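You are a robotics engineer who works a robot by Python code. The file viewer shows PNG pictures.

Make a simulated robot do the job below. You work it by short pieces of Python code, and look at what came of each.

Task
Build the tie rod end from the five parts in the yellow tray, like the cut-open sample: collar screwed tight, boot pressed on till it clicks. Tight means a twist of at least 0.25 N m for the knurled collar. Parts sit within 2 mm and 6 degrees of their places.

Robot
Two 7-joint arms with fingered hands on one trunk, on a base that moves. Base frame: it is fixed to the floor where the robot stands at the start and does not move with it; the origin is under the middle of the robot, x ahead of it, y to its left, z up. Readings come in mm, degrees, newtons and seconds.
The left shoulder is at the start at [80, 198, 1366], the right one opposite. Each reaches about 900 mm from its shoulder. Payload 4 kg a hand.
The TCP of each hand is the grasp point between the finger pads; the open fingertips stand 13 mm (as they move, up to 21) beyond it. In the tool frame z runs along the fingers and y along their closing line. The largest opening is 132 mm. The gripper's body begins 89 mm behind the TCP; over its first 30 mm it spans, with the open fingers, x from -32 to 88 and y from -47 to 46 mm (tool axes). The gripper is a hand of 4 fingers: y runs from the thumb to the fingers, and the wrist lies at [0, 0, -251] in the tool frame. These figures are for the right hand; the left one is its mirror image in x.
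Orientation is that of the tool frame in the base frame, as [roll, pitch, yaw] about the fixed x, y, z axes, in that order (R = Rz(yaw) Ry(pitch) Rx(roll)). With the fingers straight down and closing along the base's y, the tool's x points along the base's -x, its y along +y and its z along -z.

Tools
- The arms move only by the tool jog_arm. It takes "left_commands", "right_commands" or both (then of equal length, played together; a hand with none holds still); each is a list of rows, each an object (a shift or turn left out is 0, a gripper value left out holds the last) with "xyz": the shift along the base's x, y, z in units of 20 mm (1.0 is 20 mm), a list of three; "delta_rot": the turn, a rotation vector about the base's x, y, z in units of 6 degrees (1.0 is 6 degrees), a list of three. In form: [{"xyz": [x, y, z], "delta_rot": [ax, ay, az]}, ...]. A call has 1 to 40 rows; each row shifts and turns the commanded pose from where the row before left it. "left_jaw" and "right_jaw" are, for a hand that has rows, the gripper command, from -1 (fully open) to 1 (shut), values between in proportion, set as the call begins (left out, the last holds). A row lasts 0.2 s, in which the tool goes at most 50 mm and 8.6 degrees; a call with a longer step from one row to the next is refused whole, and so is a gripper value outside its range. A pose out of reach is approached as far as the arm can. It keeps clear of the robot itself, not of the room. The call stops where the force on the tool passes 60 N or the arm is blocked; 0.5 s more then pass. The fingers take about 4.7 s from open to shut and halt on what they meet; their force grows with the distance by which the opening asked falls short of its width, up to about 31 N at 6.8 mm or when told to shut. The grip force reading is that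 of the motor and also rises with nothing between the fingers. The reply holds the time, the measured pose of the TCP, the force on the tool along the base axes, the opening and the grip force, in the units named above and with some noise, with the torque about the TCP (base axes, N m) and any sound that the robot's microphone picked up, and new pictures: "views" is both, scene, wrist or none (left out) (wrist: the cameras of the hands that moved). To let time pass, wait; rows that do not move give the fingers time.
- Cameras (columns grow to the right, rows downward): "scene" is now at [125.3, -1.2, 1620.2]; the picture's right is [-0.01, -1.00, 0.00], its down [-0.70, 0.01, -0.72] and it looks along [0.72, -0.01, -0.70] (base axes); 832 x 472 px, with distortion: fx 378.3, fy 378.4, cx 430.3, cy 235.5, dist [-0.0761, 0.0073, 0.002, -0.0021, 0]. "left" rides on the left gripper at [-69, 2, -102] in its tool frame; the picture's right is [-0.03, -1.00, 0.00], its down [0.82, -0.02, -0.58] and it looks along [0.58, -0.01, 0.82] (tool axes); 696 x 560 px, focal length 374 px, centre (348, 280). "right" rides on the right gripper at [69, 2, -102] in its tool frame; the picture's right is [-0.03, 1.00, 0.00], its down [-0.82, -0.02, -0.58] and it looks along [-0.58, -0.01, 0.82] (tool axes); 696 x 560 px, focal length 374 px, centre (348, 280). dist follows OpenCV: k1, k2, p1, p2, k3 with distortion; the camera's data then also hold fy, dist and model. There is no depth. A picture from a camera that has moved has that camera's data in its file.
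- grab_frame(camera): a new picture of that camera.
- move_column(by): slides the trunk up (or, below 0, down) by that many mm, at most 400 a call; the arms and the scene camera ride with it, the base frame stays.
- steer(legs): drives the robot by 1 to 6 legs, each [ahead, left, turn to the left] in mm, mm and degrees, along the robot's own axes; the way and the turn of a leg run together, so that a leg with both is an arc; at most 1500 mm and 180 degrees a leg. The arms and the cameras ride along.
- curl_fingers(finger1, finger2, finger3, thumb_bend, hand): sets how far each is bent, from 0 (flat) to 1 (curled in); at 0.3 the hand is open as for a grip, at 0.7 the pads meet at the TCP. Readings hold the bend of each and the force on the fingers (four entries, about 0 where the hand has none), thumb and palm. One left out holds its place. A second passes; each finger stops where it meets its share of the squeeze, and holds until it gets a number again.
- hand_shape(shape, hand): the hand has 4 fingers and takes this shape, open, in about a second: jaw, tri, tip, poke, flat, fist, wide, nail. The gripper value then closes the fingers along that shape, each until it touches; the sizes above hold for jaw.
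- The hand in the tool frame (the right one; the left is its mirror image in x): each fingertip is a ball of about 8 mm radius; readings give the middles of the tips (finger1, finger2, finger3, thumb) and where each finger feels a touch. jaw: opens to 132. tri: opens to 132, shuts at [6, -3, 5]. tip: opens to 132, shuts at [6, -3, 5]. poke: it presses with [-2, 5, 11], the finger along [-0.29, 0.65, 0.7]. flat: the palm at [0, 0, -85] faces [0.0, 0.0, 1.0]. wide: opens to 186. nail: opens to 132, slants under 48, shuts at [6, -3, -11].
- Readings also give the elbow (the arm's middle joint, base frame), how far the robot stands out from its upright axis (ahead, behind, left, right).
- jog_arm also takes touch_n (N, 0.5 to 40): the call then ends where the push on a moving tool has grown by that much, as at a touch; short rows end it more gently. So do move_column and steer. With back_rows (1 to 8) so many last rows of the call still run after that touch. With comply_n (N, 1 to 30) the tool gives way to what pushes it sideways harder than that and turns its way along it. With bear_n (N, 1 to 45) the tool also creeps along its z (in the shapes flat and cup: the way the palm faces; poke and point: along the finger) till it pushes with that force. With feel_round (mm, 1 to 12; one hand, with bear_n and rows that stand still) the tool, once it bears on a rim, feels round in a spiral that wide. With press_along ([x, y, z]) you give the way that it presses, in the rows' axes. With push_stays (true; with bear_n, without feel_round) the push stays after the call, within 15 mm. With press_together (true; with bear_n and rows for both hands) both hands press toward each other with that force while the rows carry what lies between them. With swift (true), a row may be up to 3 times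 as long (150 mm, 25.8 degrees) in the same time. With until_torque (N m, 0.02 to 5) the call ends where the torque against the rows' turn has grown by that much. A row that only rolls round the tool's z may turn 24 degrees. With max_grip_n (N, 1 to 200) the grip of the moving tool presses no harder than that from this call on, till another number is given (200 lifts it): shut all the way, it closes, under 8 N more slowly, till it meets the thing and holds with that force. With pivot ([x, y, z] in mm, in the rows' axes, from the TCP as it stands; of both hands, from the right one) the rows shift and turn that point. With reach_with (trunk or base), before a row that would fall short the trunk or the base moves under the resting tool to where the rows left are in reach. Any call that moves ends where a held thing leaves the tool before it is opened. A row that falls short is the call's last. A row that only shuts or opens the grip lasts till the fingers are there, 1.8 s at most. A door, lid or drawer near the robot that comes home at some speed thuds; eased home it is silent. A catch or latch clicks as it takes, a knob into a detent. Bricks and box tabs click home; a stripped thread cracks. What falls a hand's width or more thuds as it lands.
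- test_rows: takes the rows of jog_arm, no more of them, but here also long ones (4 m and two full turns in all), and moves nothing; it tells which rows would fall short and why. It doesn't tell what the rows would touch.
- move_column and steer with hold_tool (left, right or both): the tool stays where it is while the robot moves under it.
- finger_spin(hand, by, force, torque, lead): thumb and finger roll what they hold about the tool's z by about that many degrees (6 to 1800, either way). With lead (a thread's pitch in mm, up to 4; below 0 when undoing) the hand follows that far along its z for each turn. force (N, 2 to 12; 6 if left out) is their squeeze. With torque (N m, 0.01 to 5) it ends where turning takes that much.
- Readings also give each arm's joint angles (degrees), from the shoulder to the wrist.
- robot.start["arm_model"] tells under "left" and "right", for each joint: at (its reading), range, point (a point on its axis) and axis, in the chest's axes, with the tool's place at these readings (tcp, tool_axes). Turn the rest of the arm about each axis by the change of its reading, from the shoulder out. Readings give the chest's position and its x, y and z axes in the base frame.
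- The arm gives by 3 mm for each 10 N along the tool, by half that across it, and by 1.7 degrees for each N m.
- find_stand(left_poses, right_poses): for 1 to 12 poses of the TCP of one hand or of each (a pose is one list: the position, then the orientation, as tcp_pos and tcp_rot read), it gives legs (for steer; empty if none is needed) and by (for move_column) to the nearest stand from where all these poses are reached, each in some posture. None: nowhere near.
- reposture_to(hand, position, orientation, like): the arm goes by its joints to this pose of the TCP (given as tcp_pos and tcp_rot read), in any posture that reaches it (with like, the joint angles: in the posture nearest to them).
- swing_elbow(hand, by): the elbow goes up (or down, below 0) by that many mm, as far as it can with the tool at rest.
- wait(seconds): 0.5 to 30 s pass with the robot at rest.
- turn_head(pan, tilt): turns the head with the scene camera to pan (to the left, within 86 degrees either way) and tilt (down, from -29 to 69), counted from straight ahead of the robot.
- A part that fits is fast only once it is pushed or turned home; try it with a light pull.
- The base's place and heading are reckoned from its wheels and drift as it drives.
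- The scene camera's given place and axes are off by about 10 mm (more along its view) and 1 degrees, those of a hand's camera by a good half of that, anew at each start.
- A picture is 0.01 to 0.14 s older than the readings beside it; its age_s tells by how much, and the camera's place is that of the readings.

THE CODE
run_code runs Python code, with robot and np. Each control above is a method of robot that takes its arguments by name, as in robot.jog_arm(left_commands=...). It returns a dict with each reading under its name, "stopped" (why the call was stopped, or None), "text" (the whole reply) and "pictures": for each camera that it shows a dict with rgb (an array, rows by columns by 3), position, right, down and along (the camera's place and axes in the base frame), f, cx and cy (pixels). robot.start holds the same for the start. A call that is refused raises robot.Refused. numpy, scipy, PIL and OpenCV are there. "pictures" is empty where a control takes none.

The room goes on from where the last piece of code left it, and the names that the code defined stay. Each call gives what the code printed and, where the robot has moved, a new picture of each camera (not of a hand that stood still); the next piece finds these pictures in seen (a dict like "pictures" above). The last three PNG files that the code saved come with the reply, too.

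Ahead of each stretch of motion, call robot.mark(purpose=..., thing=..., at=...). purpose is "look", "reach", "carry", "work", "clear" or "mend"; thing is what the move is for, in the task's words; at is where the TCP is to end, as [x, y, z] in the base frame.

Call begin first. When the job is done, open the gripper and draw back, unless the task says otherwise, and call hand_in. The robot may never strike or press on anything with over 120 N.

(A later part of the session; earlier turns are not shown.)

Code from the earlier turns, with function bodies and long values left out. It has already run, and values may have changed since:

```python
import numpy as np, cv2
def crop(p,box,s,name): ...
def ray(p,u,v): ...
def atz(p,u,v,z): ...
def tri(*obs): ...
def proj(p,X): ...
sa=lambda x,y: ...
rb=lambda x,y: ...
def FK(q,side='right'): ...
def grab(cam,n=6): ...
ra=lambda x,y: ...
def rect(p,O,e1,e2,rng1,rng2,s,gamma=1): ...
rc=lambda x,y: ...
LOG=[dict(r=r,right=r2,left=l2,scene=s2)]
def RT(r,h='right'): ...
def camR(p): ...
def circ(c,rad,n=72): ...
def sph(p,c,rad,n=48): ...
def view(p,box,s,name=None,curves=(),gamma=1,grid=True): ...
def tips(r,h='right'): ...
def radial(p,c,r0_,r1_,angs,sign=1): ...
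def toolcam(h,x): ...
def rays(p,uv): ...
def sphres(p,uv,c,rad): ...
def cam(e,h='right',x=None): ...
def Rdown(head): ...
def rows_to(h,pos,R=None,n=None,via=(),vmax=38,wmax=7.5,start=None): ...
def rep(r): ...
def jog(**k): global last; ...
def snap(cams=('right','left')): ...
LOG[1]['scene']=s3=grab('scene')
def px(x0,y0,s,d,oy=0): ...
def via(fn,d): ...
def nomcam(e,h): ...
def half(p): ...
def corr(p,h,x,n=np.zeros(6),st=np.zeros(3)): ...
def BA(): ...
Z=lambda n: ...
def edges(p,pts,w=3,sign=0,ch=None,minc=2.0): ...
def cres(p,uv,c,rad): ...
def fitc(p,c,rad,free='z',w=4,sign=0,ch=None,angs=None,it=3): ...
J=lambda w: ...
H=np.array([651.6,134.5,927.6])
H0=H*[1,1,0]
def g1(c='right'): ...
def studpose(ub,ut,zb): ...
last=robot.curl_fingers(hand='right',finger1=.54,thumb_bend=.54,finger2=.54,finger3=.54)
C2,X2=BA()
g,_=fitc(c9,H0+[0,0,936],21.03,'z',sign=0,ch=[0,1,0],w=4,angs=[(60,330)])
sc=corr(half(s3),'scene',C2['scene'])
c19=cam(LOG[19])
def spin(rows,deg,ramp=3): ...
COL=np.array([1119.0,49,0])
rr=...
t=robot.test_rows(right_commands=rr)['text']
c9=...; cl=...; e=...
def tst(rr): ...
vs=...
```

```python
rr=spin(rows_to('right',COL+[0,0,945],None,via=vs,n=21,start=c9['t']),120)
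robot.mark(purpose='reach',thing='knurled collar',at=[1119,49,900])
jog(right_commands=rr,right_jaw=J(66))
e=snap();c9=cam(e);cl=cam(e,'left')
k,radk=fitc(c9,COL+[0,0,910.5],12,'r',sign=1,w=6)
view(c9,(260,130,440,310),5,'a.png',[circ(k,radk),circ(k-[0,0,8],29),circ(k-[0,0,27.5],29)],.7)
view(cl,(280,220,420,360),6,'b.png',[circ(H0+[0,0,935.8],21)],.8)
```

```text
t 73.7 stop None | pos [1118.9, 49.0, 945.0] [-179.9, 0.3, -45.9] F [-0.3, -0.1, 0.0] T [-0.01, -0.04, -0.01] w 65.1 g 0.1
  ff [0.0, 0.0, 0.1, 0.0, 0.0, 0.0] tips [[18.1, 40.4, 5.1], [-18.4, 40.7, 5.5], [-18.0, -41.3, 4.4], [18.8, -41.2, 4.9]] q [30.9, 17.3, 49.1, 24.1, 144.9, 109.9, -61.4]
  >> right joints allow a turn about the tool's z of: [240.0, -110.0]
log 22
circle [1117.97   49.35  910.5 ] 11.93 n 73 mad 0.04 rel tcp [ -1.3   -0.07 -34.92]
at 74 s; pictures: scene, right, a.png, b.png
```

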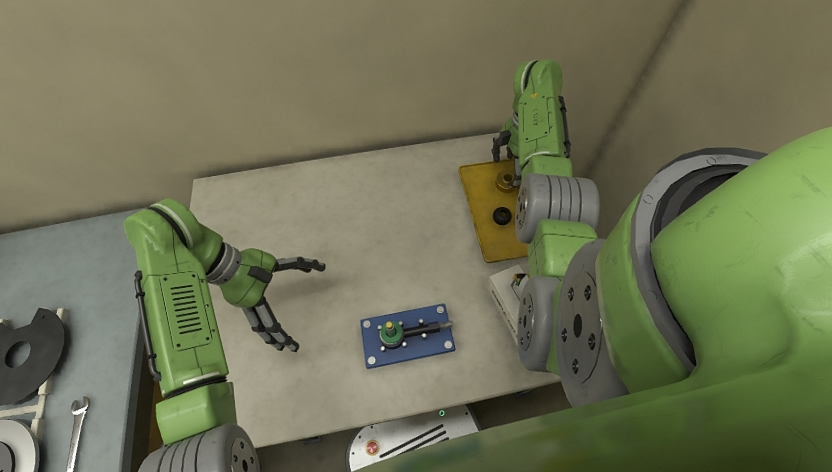

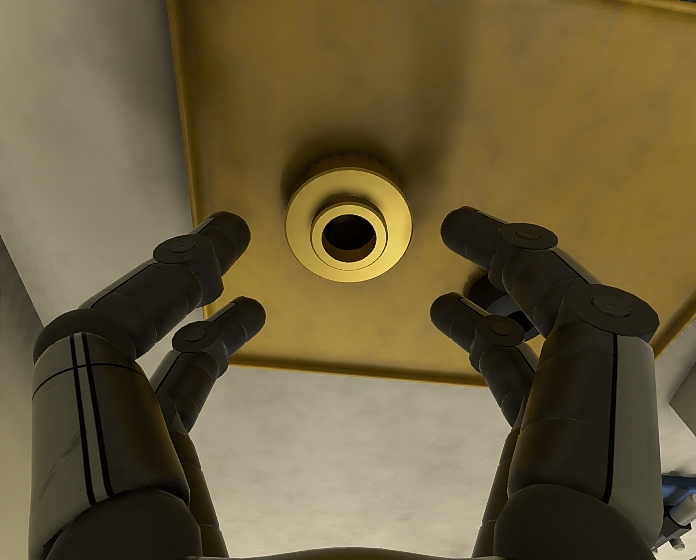

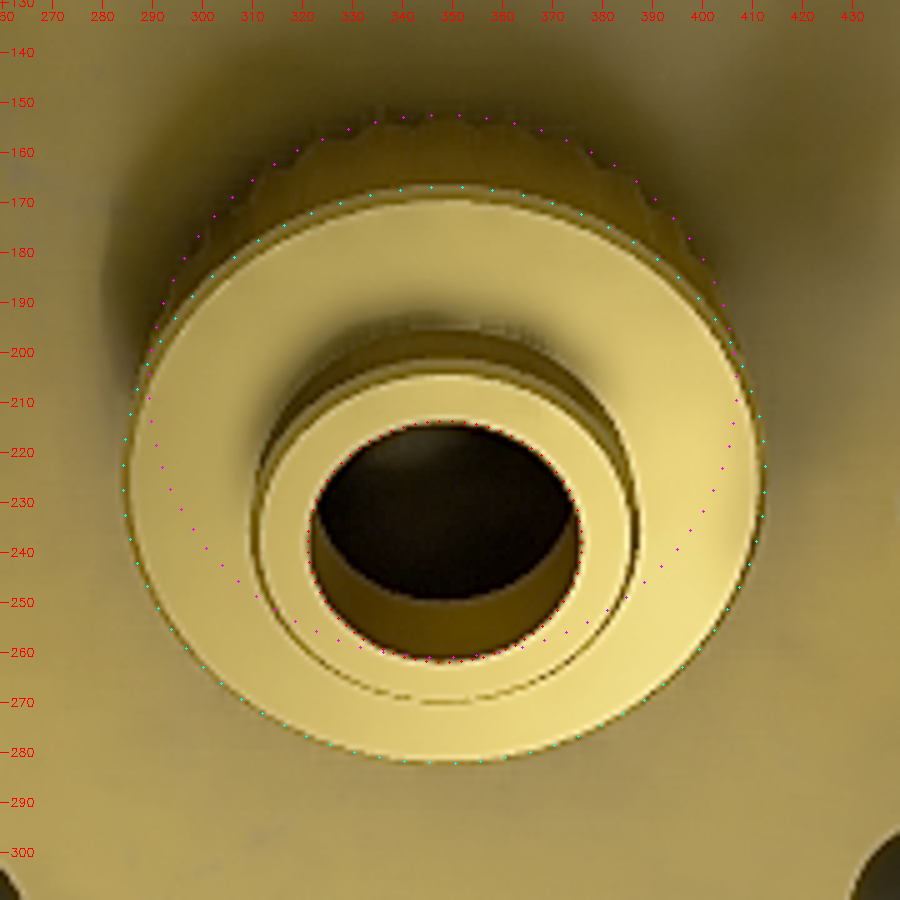

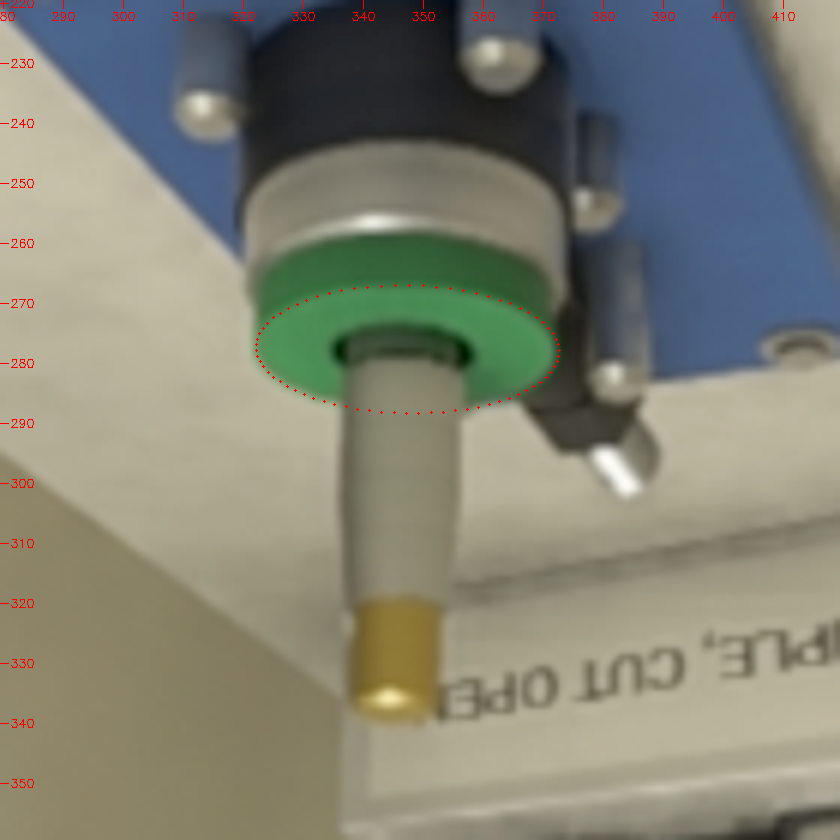

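```python
jog(right_commands=rows_to('right',[1118,49.3,899.5],Rdown(134),n=5,start=c9['t']))
jog(right_commands=Z(1),right_jaw=1,max_grip_n=18)
e=snap(('right',));c9=cam(e)
k,radk=fitc(c9,c9['t']+[0,0,11],11.93,'z',sign=1,w=6)
view(c9,(240,170,460,380),4.5,'a.png',[circ(k,radk),circ(k-[0,0,8],29),circ(k-[0,0,27.5],29)],.7)
p=c9['t']
for d in (150,140):
    rr=spin(rows_to('right',H0+[0,0,1012],None,via=[p+[0,0,70],[950,110,990],[760,134,1018],[665,134,1022]],n=23,start=p),d);t=tst(rr);print(d,t)
    if t.startswith('every'): break
print((p+20*np.cumsum([a['xyz'] for a in rr],0))[[0,1,2,3,4,5,-8,-7,-6,-5,-4,-3,-2,-1]])
```

```text
t 75.1 stop None | pos [1118.5, 49.1, 900.8] [179.8, -0.1, -45.9] F [0.3, 0.4, 0.4] T [0.02, 0.01, 0.0] w 65.1 g 0.0
  ff [0.0, 0.0, 0.0, 0.0, 0.0, 0.1] tips [[18.1, 40.4, 5.1], [-18.4, 40.7, 5.5], [-18.0, -41.3, 4.4], [18.8, -41.2, 4.9]] q [30.5, 20.4, 40.3, 23.8, 148.2, 101.9, -57.1]
  >> right joints allow a turn about the tool's z of: [230.0, -120.0]
t 76.7 stop None | pos [1117.6, 51.5, 899.1] [179.8, -0.1, -45.8] F [0.6, -0.6, 0.5] T [-0.03, 0.01, 0.01] w 40.2 g 18.5
  ff [16.2, 15.0, 15.5, 0.0, 14.7, 0.0] tips [[17.7, 29.7, 5.0], [-18.2, 26.9, 5.1], [-17.7, -26.1, 4.7], [19.2, -27.1, 5.6]] q [30.5, 20.5, 40.1, 23.8, 148.3, 101.7, -57.0]
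  >> left_mean force: [0.03, -0.04, 0.13]
  >> right_mean force: [0.18, 0.22, 0.05]
  >> right_touch: [[16.0, 25.3, 5.2], [-16.6, 22.5, 5.1], [-16.5, -21.4, 5.9], [16.1, -23.1, 4.6]]
  >> right joints allow a turn about the tool's z of: [230.0, -120.0]
log 23
circle [1117.97   49.25  911.43] 11.93 n 73 mad 0.04 rel tcp [ 0.46 -1.58 11.55]
150 every row is in reach
[[1117.52   50.83  902.82]
 [1117.52   50.83  911.31]
 [1117.52   50.83  924.8 ]
 [1116.4    51.22  942.65]
 [1103.6    55.74  959.34]
 [1081.95   63.39  969.94]
 [ 767.66  131.36 1015.47]
 [ 739.59  133.23 1018.22]
 [ 714.29  134.   1019.92]
 [ 692.36  134.01 1020.56]
 [ 674.39  134.07 1020.21]
 [ 661.06  134.18 1018.3 ]
 [ 653.96  134.41 1013.76]
 [ 651.6   134.5  1012.  ]]
at 77 s; pictures: scene, right, a.png
```

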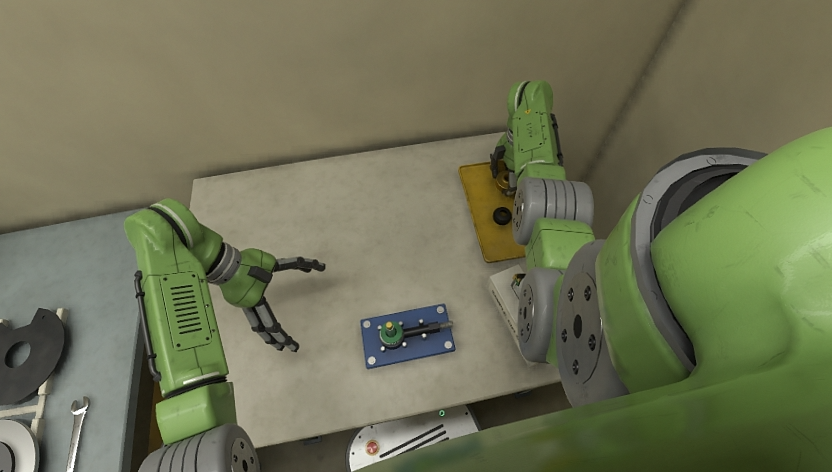

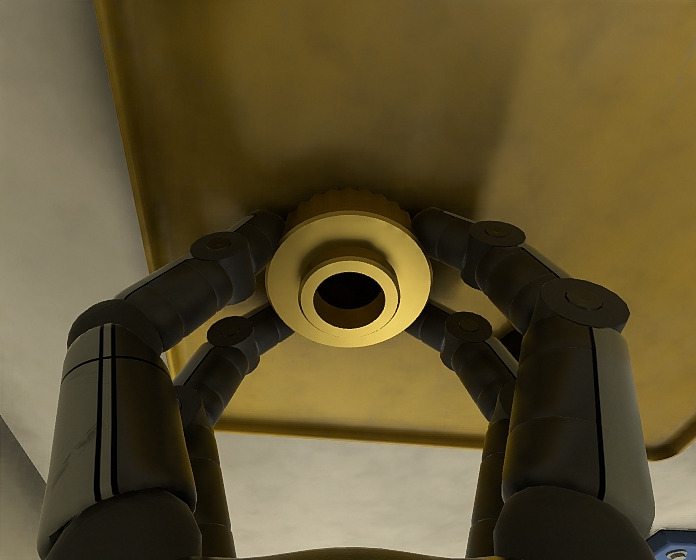

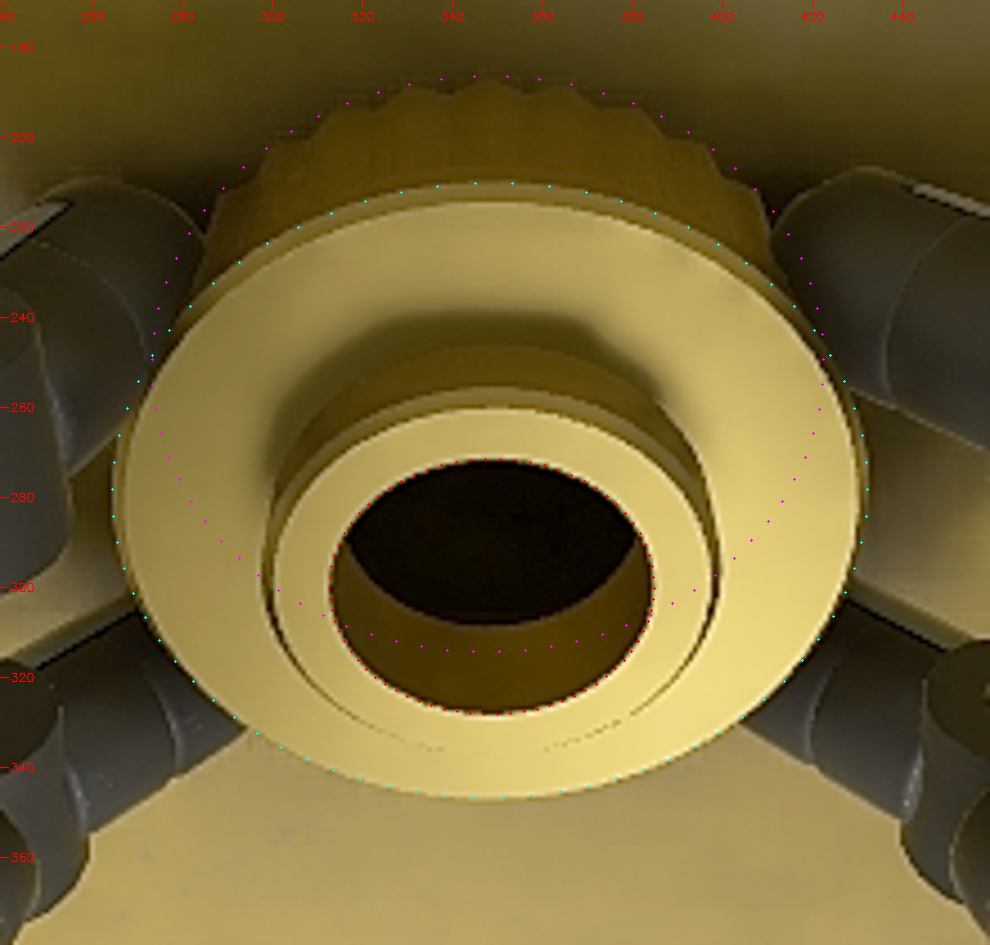

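```python
ko=c9['R'].T@(k-c9['t']);print(ko)
tg=H0-Rdown(284).apply(ko*[1,1,0])+[0,0,1012]
rr=spin(rows_to('right',tg,None,via=[p+[0,0,70],[950,110,990],[760,134,1018],[665,134,1022]],n=23,start=p),150)
robot.mark(purpose='carry',thing='knurled collar',at=list(tg-[0,0,70]))
jog(right_commands=rr)
e=snap();c9=cam(e);cl=cam(e,'left')
k,radk=fitc(c9,c9['t']+c9['R']@ko,11.93,'z',sign=0,w=4);ko=c9['R'].T@(k-c9['t']);print(ko)
g,_=fitc(c9,H0+[0,0,935.7],21.03,'xy',sign=0,ch=[0,1,0],w=3,angs=[(40,170)])
view(c9,(240,120,460,360),4,'a.png',[circ(k,radk),circ(k-[0,0,8],29),circ(k-[0,0,27.5],29),circ(g,21.03)],.7)
view(cl,(280,240,420,410),5,'b.png',[circ(k-[0,0,27.5],29),circ(k,17),circ(H0+[0,0,987.5],5),circ(H,22.3)],.8)
```

```text
[  1.46   0.79 -11.55]
t 82.5 stop None | pos [654.5, 132.0, 1011.1] [-179.9, 0.1, 104.0] F [0.0, 0.8, -2.0] T [0.02, 0.01, 0.02] w 40.5 g 18.1
  ff [17.1, 15.7, 15.7, 0.0, 16.3, 0.0] tips [[17.7, 29.7, 5.0], [-18.2, 26.9, 5.1], [-17.7, -26.1, 4.7], [19.2, -27.1, 5.6]] q [-33.6, -66.0, 89.2, 82.4, 130.4, 134.0, -160.8]
  >> right_touch: [[16.0, 24.4, 5.0], [-16.1, 22.6, 5.1], [-14.7, -21.8, 5.7], [16.2, -23.2, 4.8]]
  >> right joints allow a turn about the tool's z of: [350.0, -10.0]
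log 24
circle [ 653.27  133.93 1023.49] 11.93 n 70 mad 0.04 rel tcp [ 0.23  2.29 12.41]
[  2.14   0.74 -12.42]
circle [652.53 134.36 935.7 ] 21.03 n 21 mad 0.09 rel tcp [ -0.51   2.72 -75.37]
at 83 s; pictures: scene, right, a.png, b.png
```

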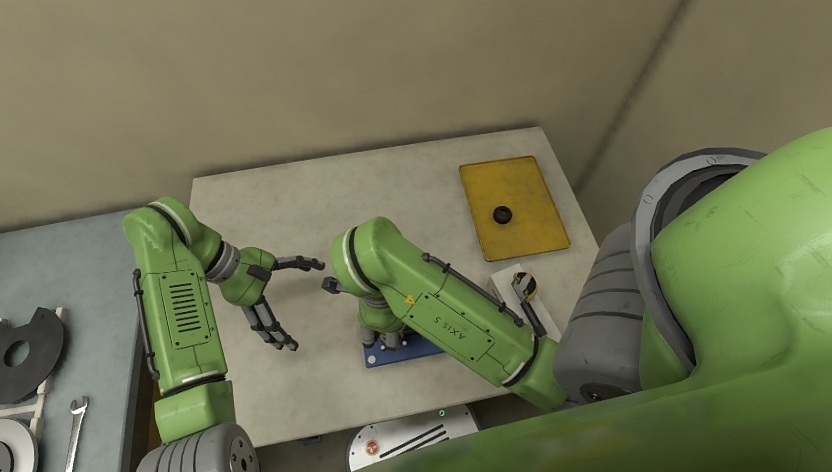

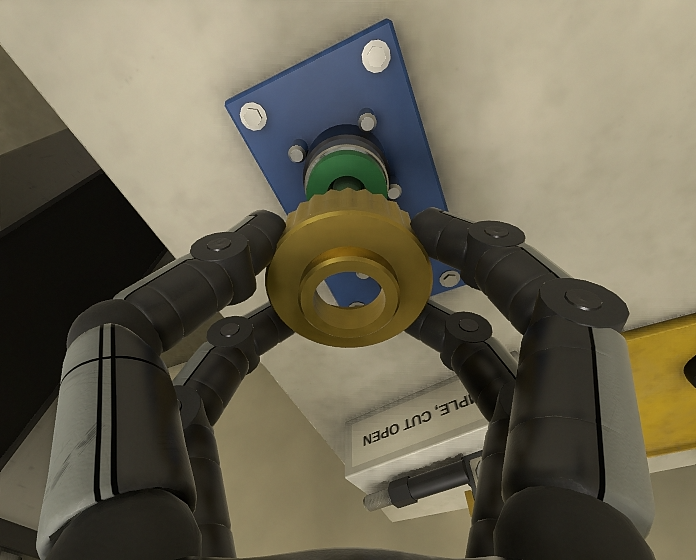

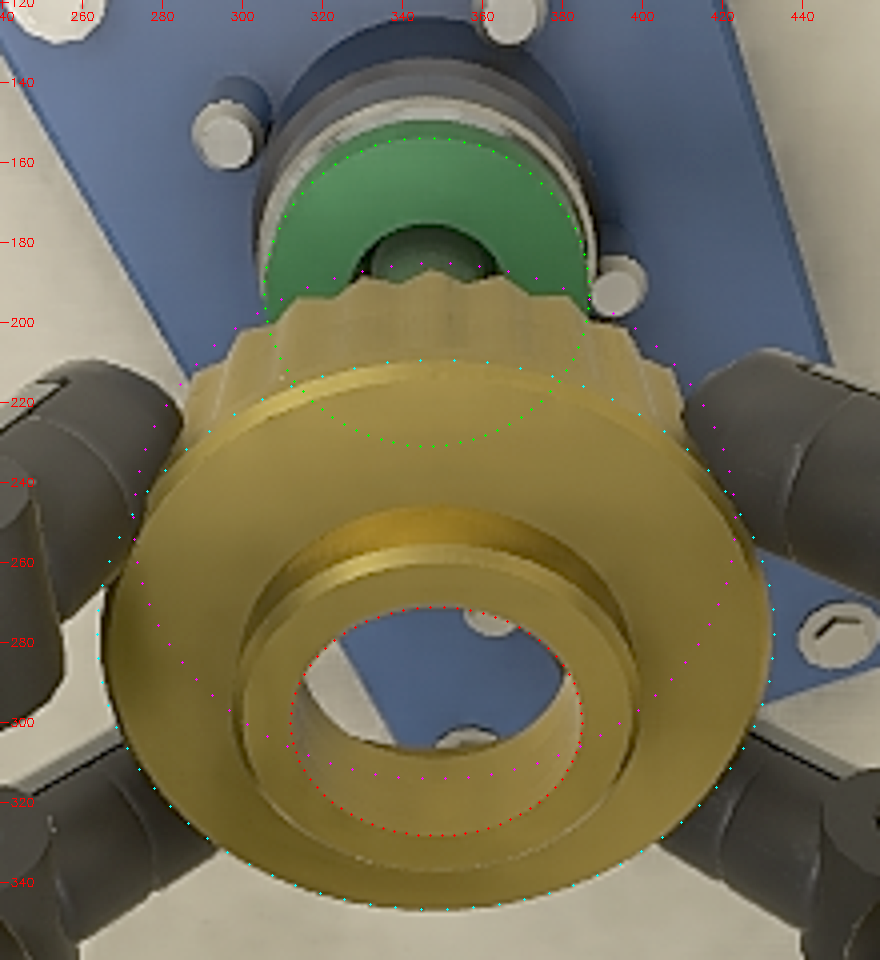

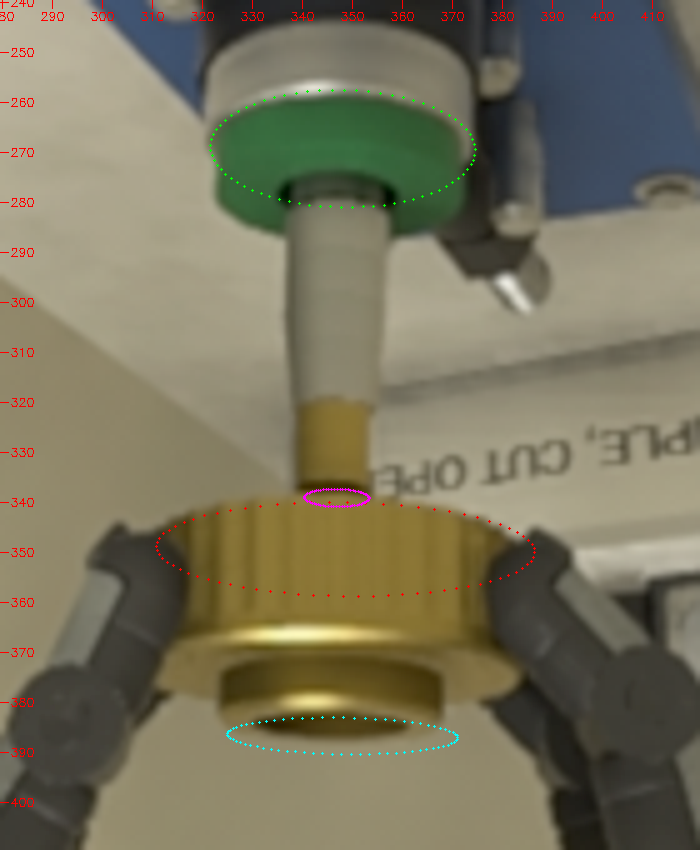

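```python
print(last['right_elbow'])
jog(right_commands=[{'xyz':[-.011,.009,-.25]}]*3+[{'xyz':[0,0,-.25]}]*8+[{'xyz':[0,0,-.15]}]*7,touch_n=5)
e=snap();c9=cam(e);cl=cam(e,'left')
ko=np.array([1.3,.78,-11.3]);k=c9['t']+c9['R']@ko;print(k)
view(c9,(240,120,460,360),4,'a.png',[circ(k,radk),circ(k-[0,0,8],29),circ(H0+[0,0,893.4],24)],.7)
view(cl,(280,210,420,360),6,'b.png',[circ(k-[0,0,27.5],29),circ(k,17),circ(H,22.3)],.8)
```

```text
[614.0, -173.1, 1215.5]
t 86.7 stop stopped in row 18 (right hand): the force on the tool changed by as much as was asked; the commanded pose now lies on the row's line, as far along as the tool got | pos [651.3, 133.1, 940.9] [180.0, 0.1, 104.0] F [-1.1, -1.2, -1.2] T [0.03, -0.06, -0.05] w 40.6 g 18.0
  ff [18.3, 18.3, 16.5, 0.0, 18.8, 0.1] tips [[17.7, 29.7, 5.0], [-18.2, 26.9, 5.1], [-17.7, -26.1, 4.7], [19.3, -27.0, 4.4]] q [-34.0, -58.0, 76.0, 80.0, 138.2, 121.4, -152.4]
  >> right_touch: [[16.1, 24.7, 5.0], [-16.2, 22.7, 5.1], [-15.9, -22.0, 5.1], [15.9, -22.9, 4.2]]
  >> right joints allow a turn about the tool's z of: [350.0, -20.0]
  >> stopped in row 18 (right hand): the force on the tool changed by as much as was asked; the commanded pose now lies on the row's line, as far along as the tool got
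log 25
[651.68 134.64 952.37]
at 87 s; pictures: scene, right, a.png, b.png
```

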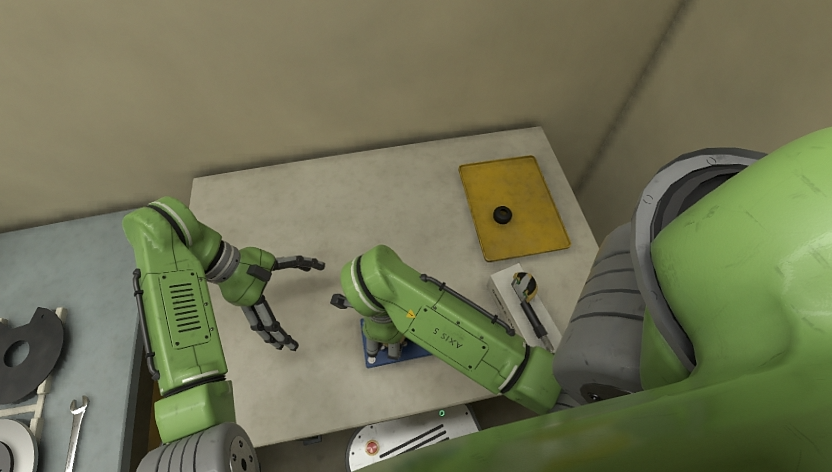

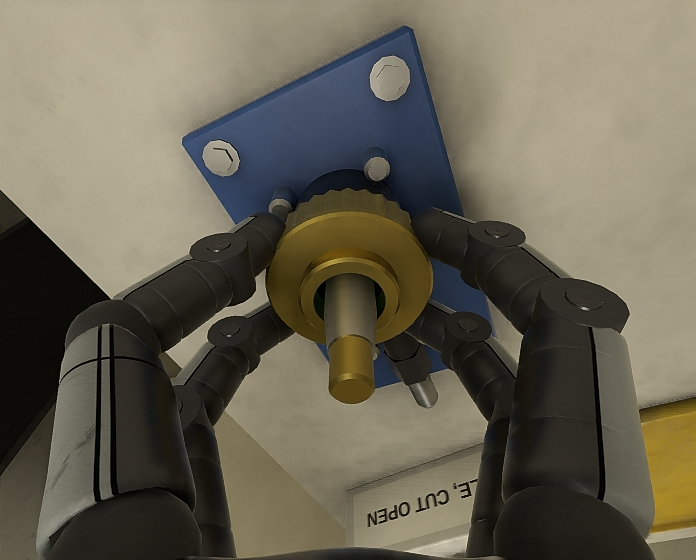

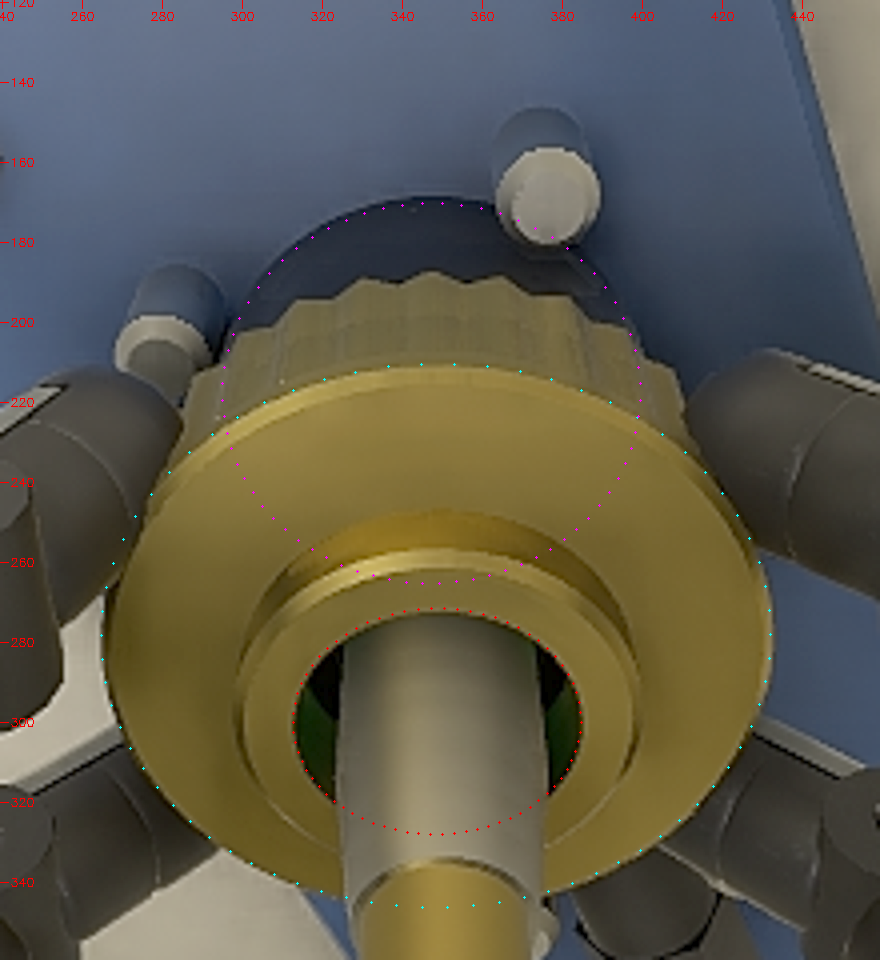

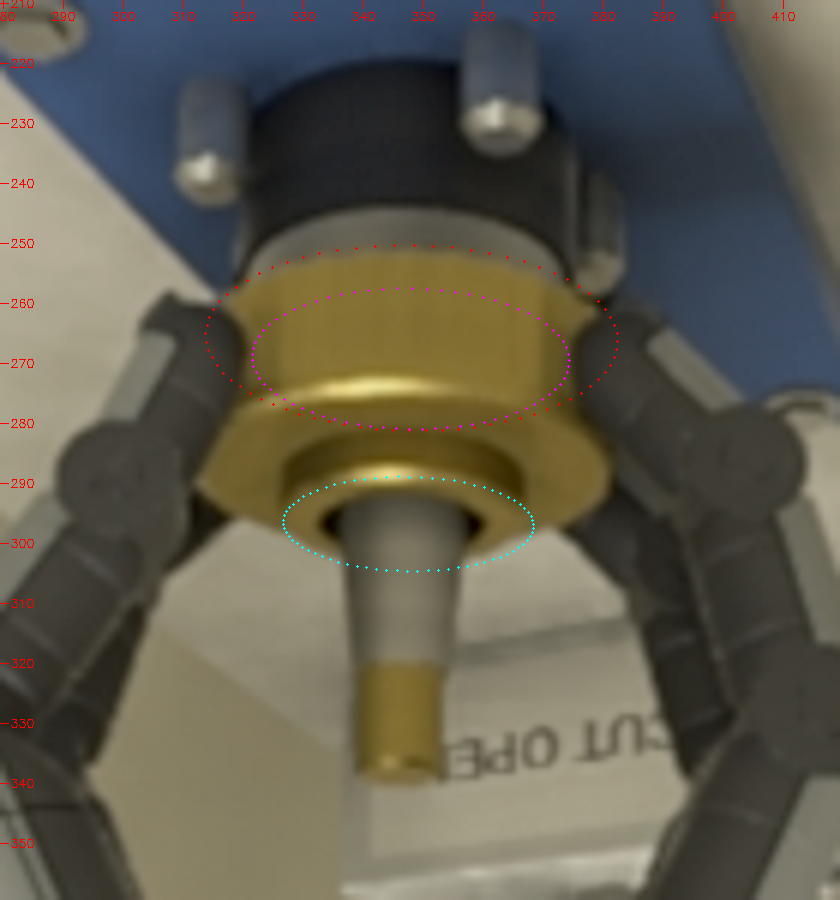

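```python
robot.mark(purpose='work',thing='knurled collar',at=[651.6,134.5,936])
pv=c9['R']@(ko*[1,1,0])
jog(right_commands=[{'delta_rot':[0,0,-1.4]}]*39,pivot=[float(a) for a in pv],bear_n=5,until_torque=0.35)
e=snap();c9=cam(e);cl=cam(e,'left')
k=c9['t']+c9['R']@ko;print(k)
view(c9,(240,120,460,360),4,'a.png',[circ(k,radk),circ(k-[0,0,8],29),circ(H0+[0,0,893.4],24)],.7)
view(cl,(280,210,420,360),6,'b.png',[circ(k-[0,0,27.5],29),circ(k,17),circ(H,22.3)],.8)
```

```text
t 95.0 stop None | pos [652.9, 132.5, 938.2] [-179.9, 0.0, 136.5] F [0.6, -1.7, 1.7] T [0.03, -0.03, 0.07] w 41.2 g 17.4
  ff [18.3, 18.3, 17.0, 0.1, 18.7, 0.0] tips [[17.7, 29.7, 5.0], [-18.2, 26.9, 5.1], [-17.7, -26.1, 4.7], [19.0, -27.8, 3.7]] q [-33.6, -24.1, 20.8, 117.2, 117.5, 150.8, 153.7]
  >> right_touch: [[15.6, 25.0, 5.2], [-15.9, 23.1, 5.0], [-16.5, -22.3, 4.7], [16.3, -24.6, 3.9]]
  >> right joints allow a turn about the tool's z of: [20.0, -350.0]
log 26
[651.37 134.28 950.15]
at 95 s; pictures: scene, right, a.png, b.png
```

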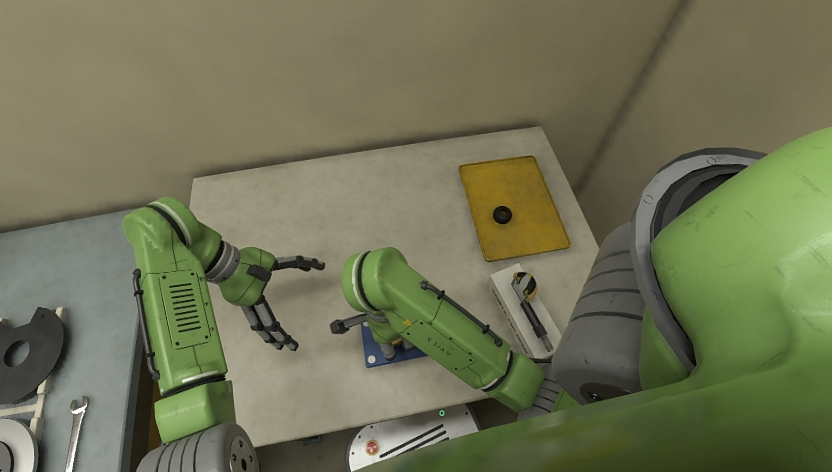

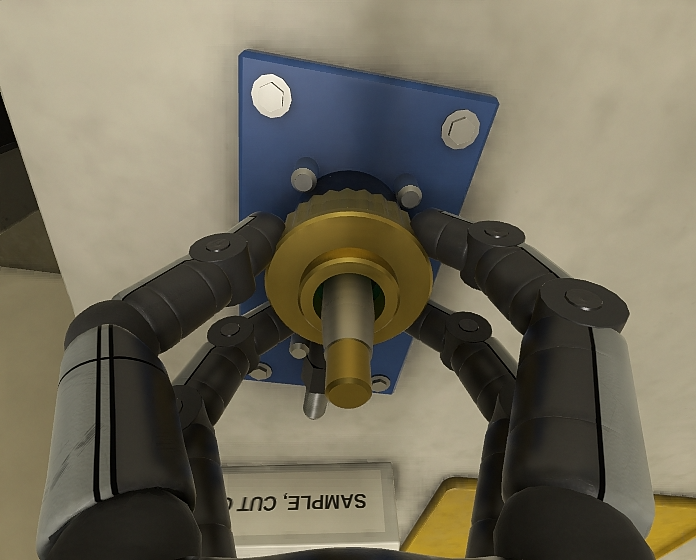

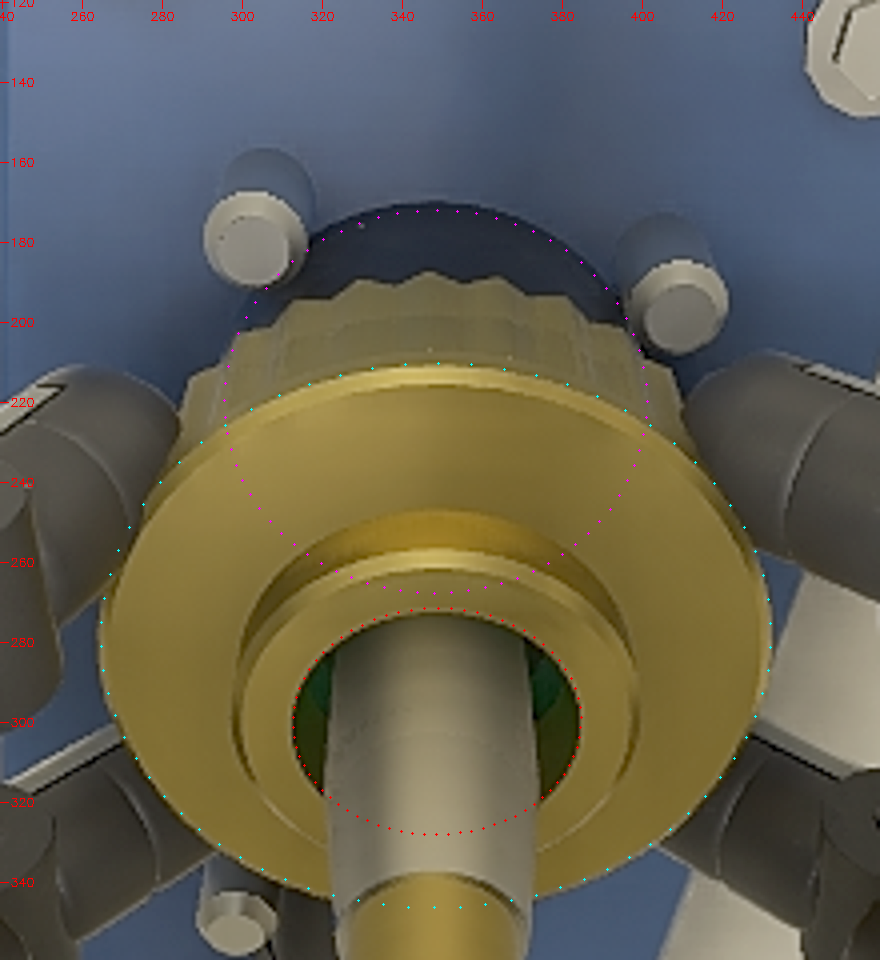

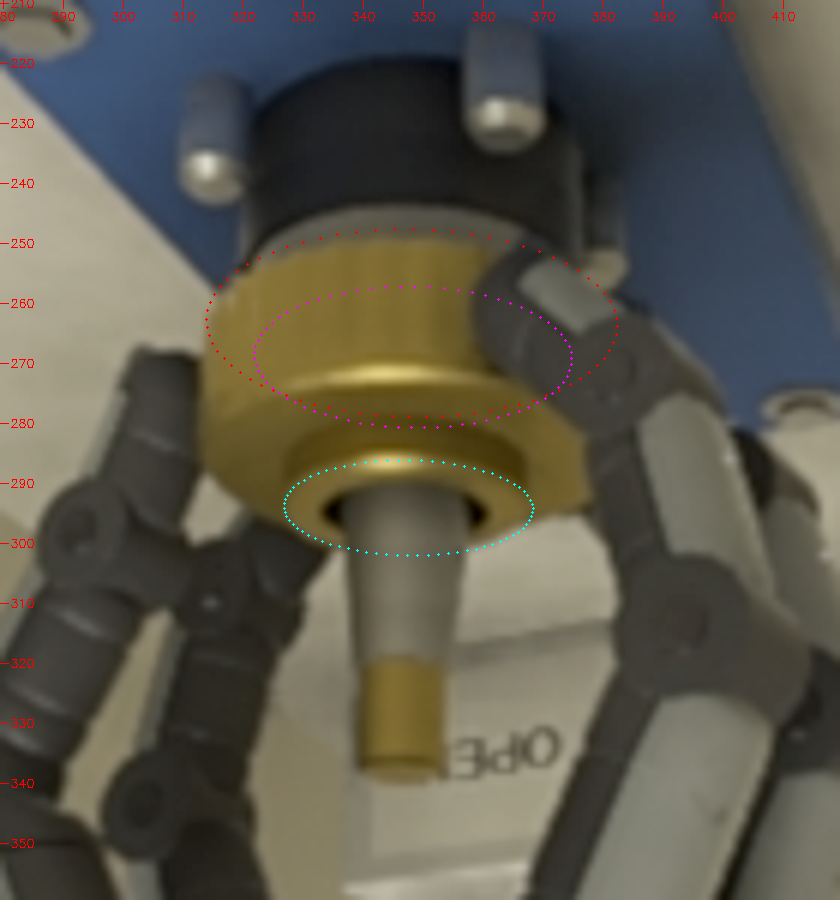

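```python
print(last['right_elbow'])
d=(k-c9['t'])*[1,1,0]
back=Z(1)+[{'xyz':[float(d[0]/20),float(d[1]/20),.04],'delta_rot':[0,0,1.3]}]+[{'delta_rot':[0,0,3.7]}]*14+[{'delta_rot':[0,0,1.4]}]
jog(right_commands=back,right_jaw=J(60))
jog(right_commands=Z(1),right_jaw=1,max_grip_n=12)
e=snap();c9=cam(e);cl=cam(e,'left')
k,radk=fitc(c9,H0+[0,0,950.4],11.93,'xy',sign=0,w=4,angs=[(0,50),(150,210)])
view(c9,(240,120,460,360),4,'a.png',[circ(k,radk),circ(k-[0,0,8],29),circ(H0+[0,0,893.4],24)],.7)
view(cl,(280,210,420,360),6,'b.png',[circ(k-[0,0,27.5],29),circ(k,17),circ(H,22.3)],.8)
```

```text
[614.0, -159.3, 1101.8]
t 100.5 stop None | pos [651.7, 134.4, 938.1] [179.8, 0.0, 103.6] F [1.1, -0.2, 0.9] T [-0.02, -0.03, 0.04] w 60.3 g 0.0
  ff [0.0, 0.0, 0.1, 0.1, 0.0, 0.0] tips [[18.1, 37.0, 5.1], [-18.2, 37.2, 4.7], [-17.7, -38.2, 4.7], [19.3, -38.4, 4.5]] q [-33.9, -53.0, 68.3, 85.2, 136.0, 124.9, -154.4]
  >> right joints allow a turn about the tool's z of: [350.0, -20.0]
t 102.0 stop None | pos [651.8, 134.7, 937.6] [180.0, 0.0, 103.4] F [2.5, -1.3, -0.6] T [-0.01, 0.04, 0.02] w 42.7 g 11.8
  ff [9.5, 9.4, 9.3, 0.0, 8.5, 0.0] tips [[18.0, 27.5, 5.1], [-18.0, 27.2, 4.6], [-17.7, -28.0, 5.2], [19.0, -28.9, 3.4]] q [-34.0, -52.8, 68.2, 85.1, 136.0, 124.9, -154.2]
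  >> left_mean force: [0.12, 0.21, 0.04]
  >> right_mean force: [0.32, -0.09, -0.12]
  >> right_touch: [[16.4, 23.3, 5.2], [-15.9, 22.1, 5.3], [-16.2, -22.6, 5.7], [16.2, -23.7, 4.3]]
  >> right joints allow a turn about the tool's z of: [350.0, -20.0]
log 27
circle [651.79 133.9  950.4 ] 11.93 n 25 mad 0.04 rel tcp [-0.25 -0.28 12.33]
at 102 s; pictures: scene, right, a.png, b.png
```

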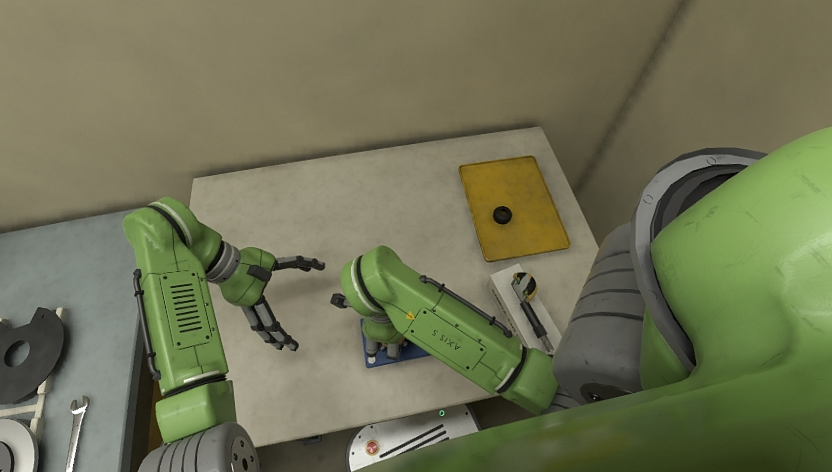

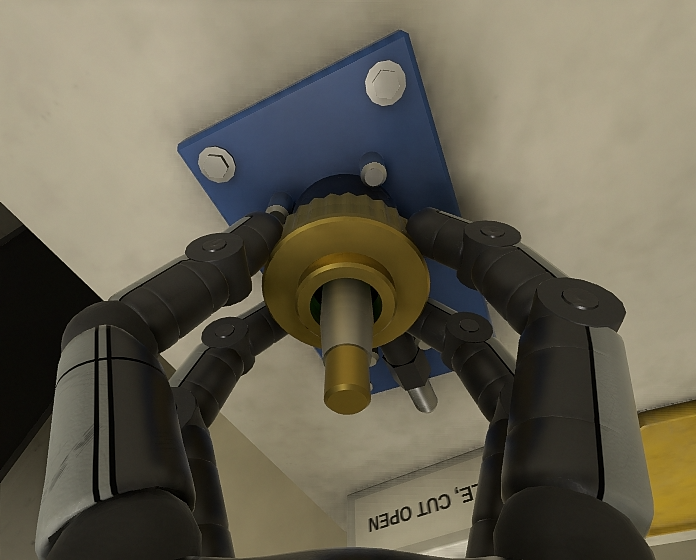

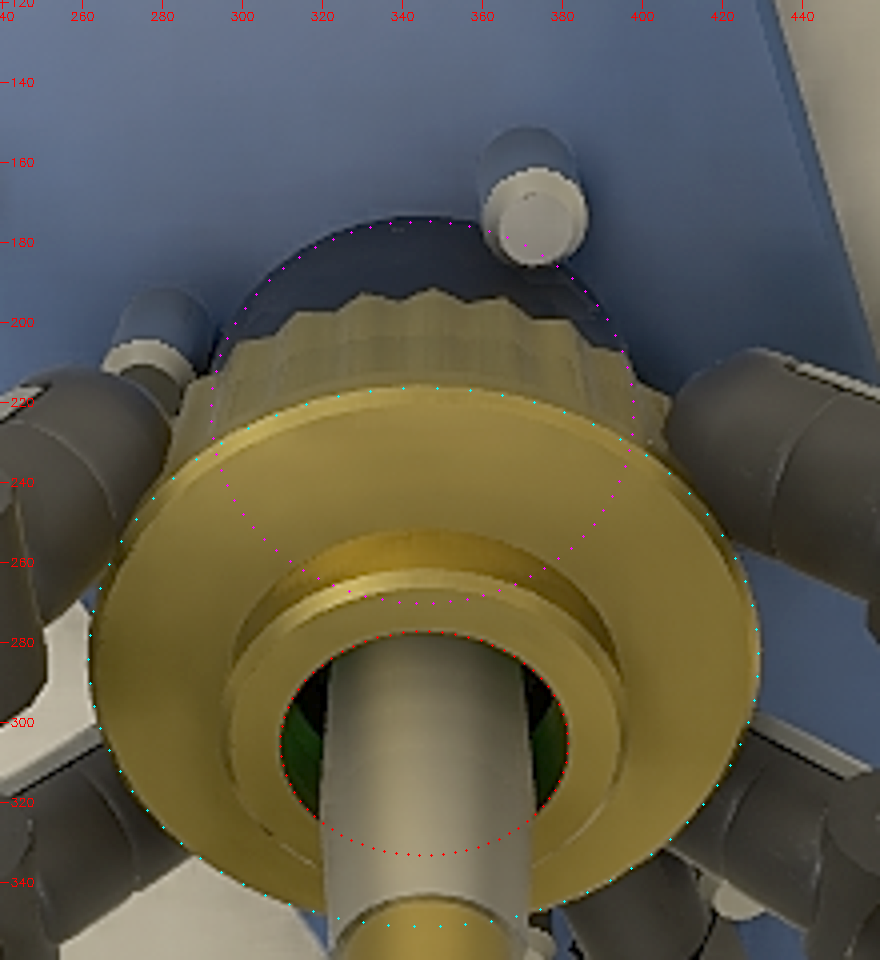

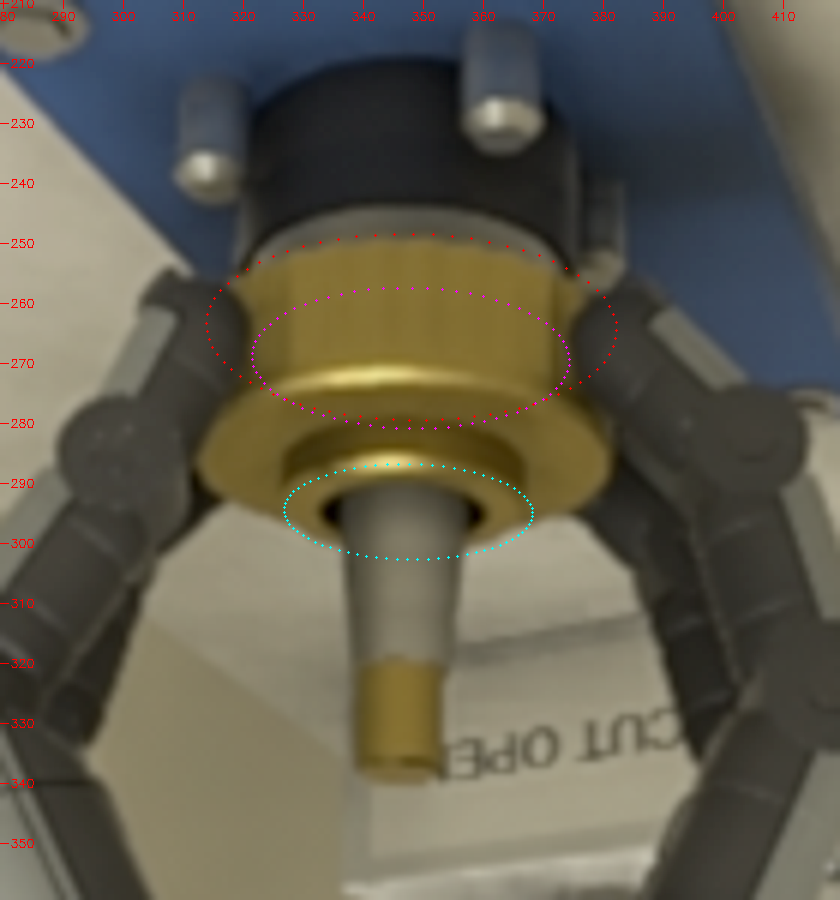

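```python
jog(right_commands=[{'delta_rot':[0,0,-1.8]}]*20+[{'delta_rot':[0,0,-1.4]}]*13,bear_n=4,until_torque=0.25)
e=snap();c9=cam(e);cl=cam(e,'left')
k=c9['t']+[0,0,12.3];print(k)
view(c9,(240,120,460,360),4,'a.png',[circ(k,radk),circ(k-[0,0,8],29),circ(H0+[0,0,893.4],24)],.7)
view(cl,(280,210,420,360),6,'b.png',[circ(k-[0,0,27.5],29),circ(k,17),circ(H,22.3)],.8)
```

```text
t 109.0 stop None | pos [652.8, 135.0, 935.4] [179.7, -0.2, 138.2] F [2.6, 1.6, 3.9] T [0.01, 0.03, 0.03] w 41.9 g 11.7
  ff [11.7, 11.6, 11.0, 0.1, 10.2, 0.0] tips [[18.0, 27.5, 5.1], [-18.0, 27.2, 4.6], [-17.7, -28.0, 5.2], [18.1, -28.3, 4.8]] q [-33.8, -21.0, 14.8, 120.4, 117.9, 150.3, 152.7]
  >> right_touch: [[16.4, 23.1, 4.8], [-15.7, 22.9, 5.0], [-15.4, -23.5, 5.4], [16.6, -24.4, 5.6]]
  >> right joints allow a turn about the tool's z of: [20.0, -350.0]
log 28
[652.38 135.31 948.47]
at 109 s; pictures: scene, right, a.png, b.png
```

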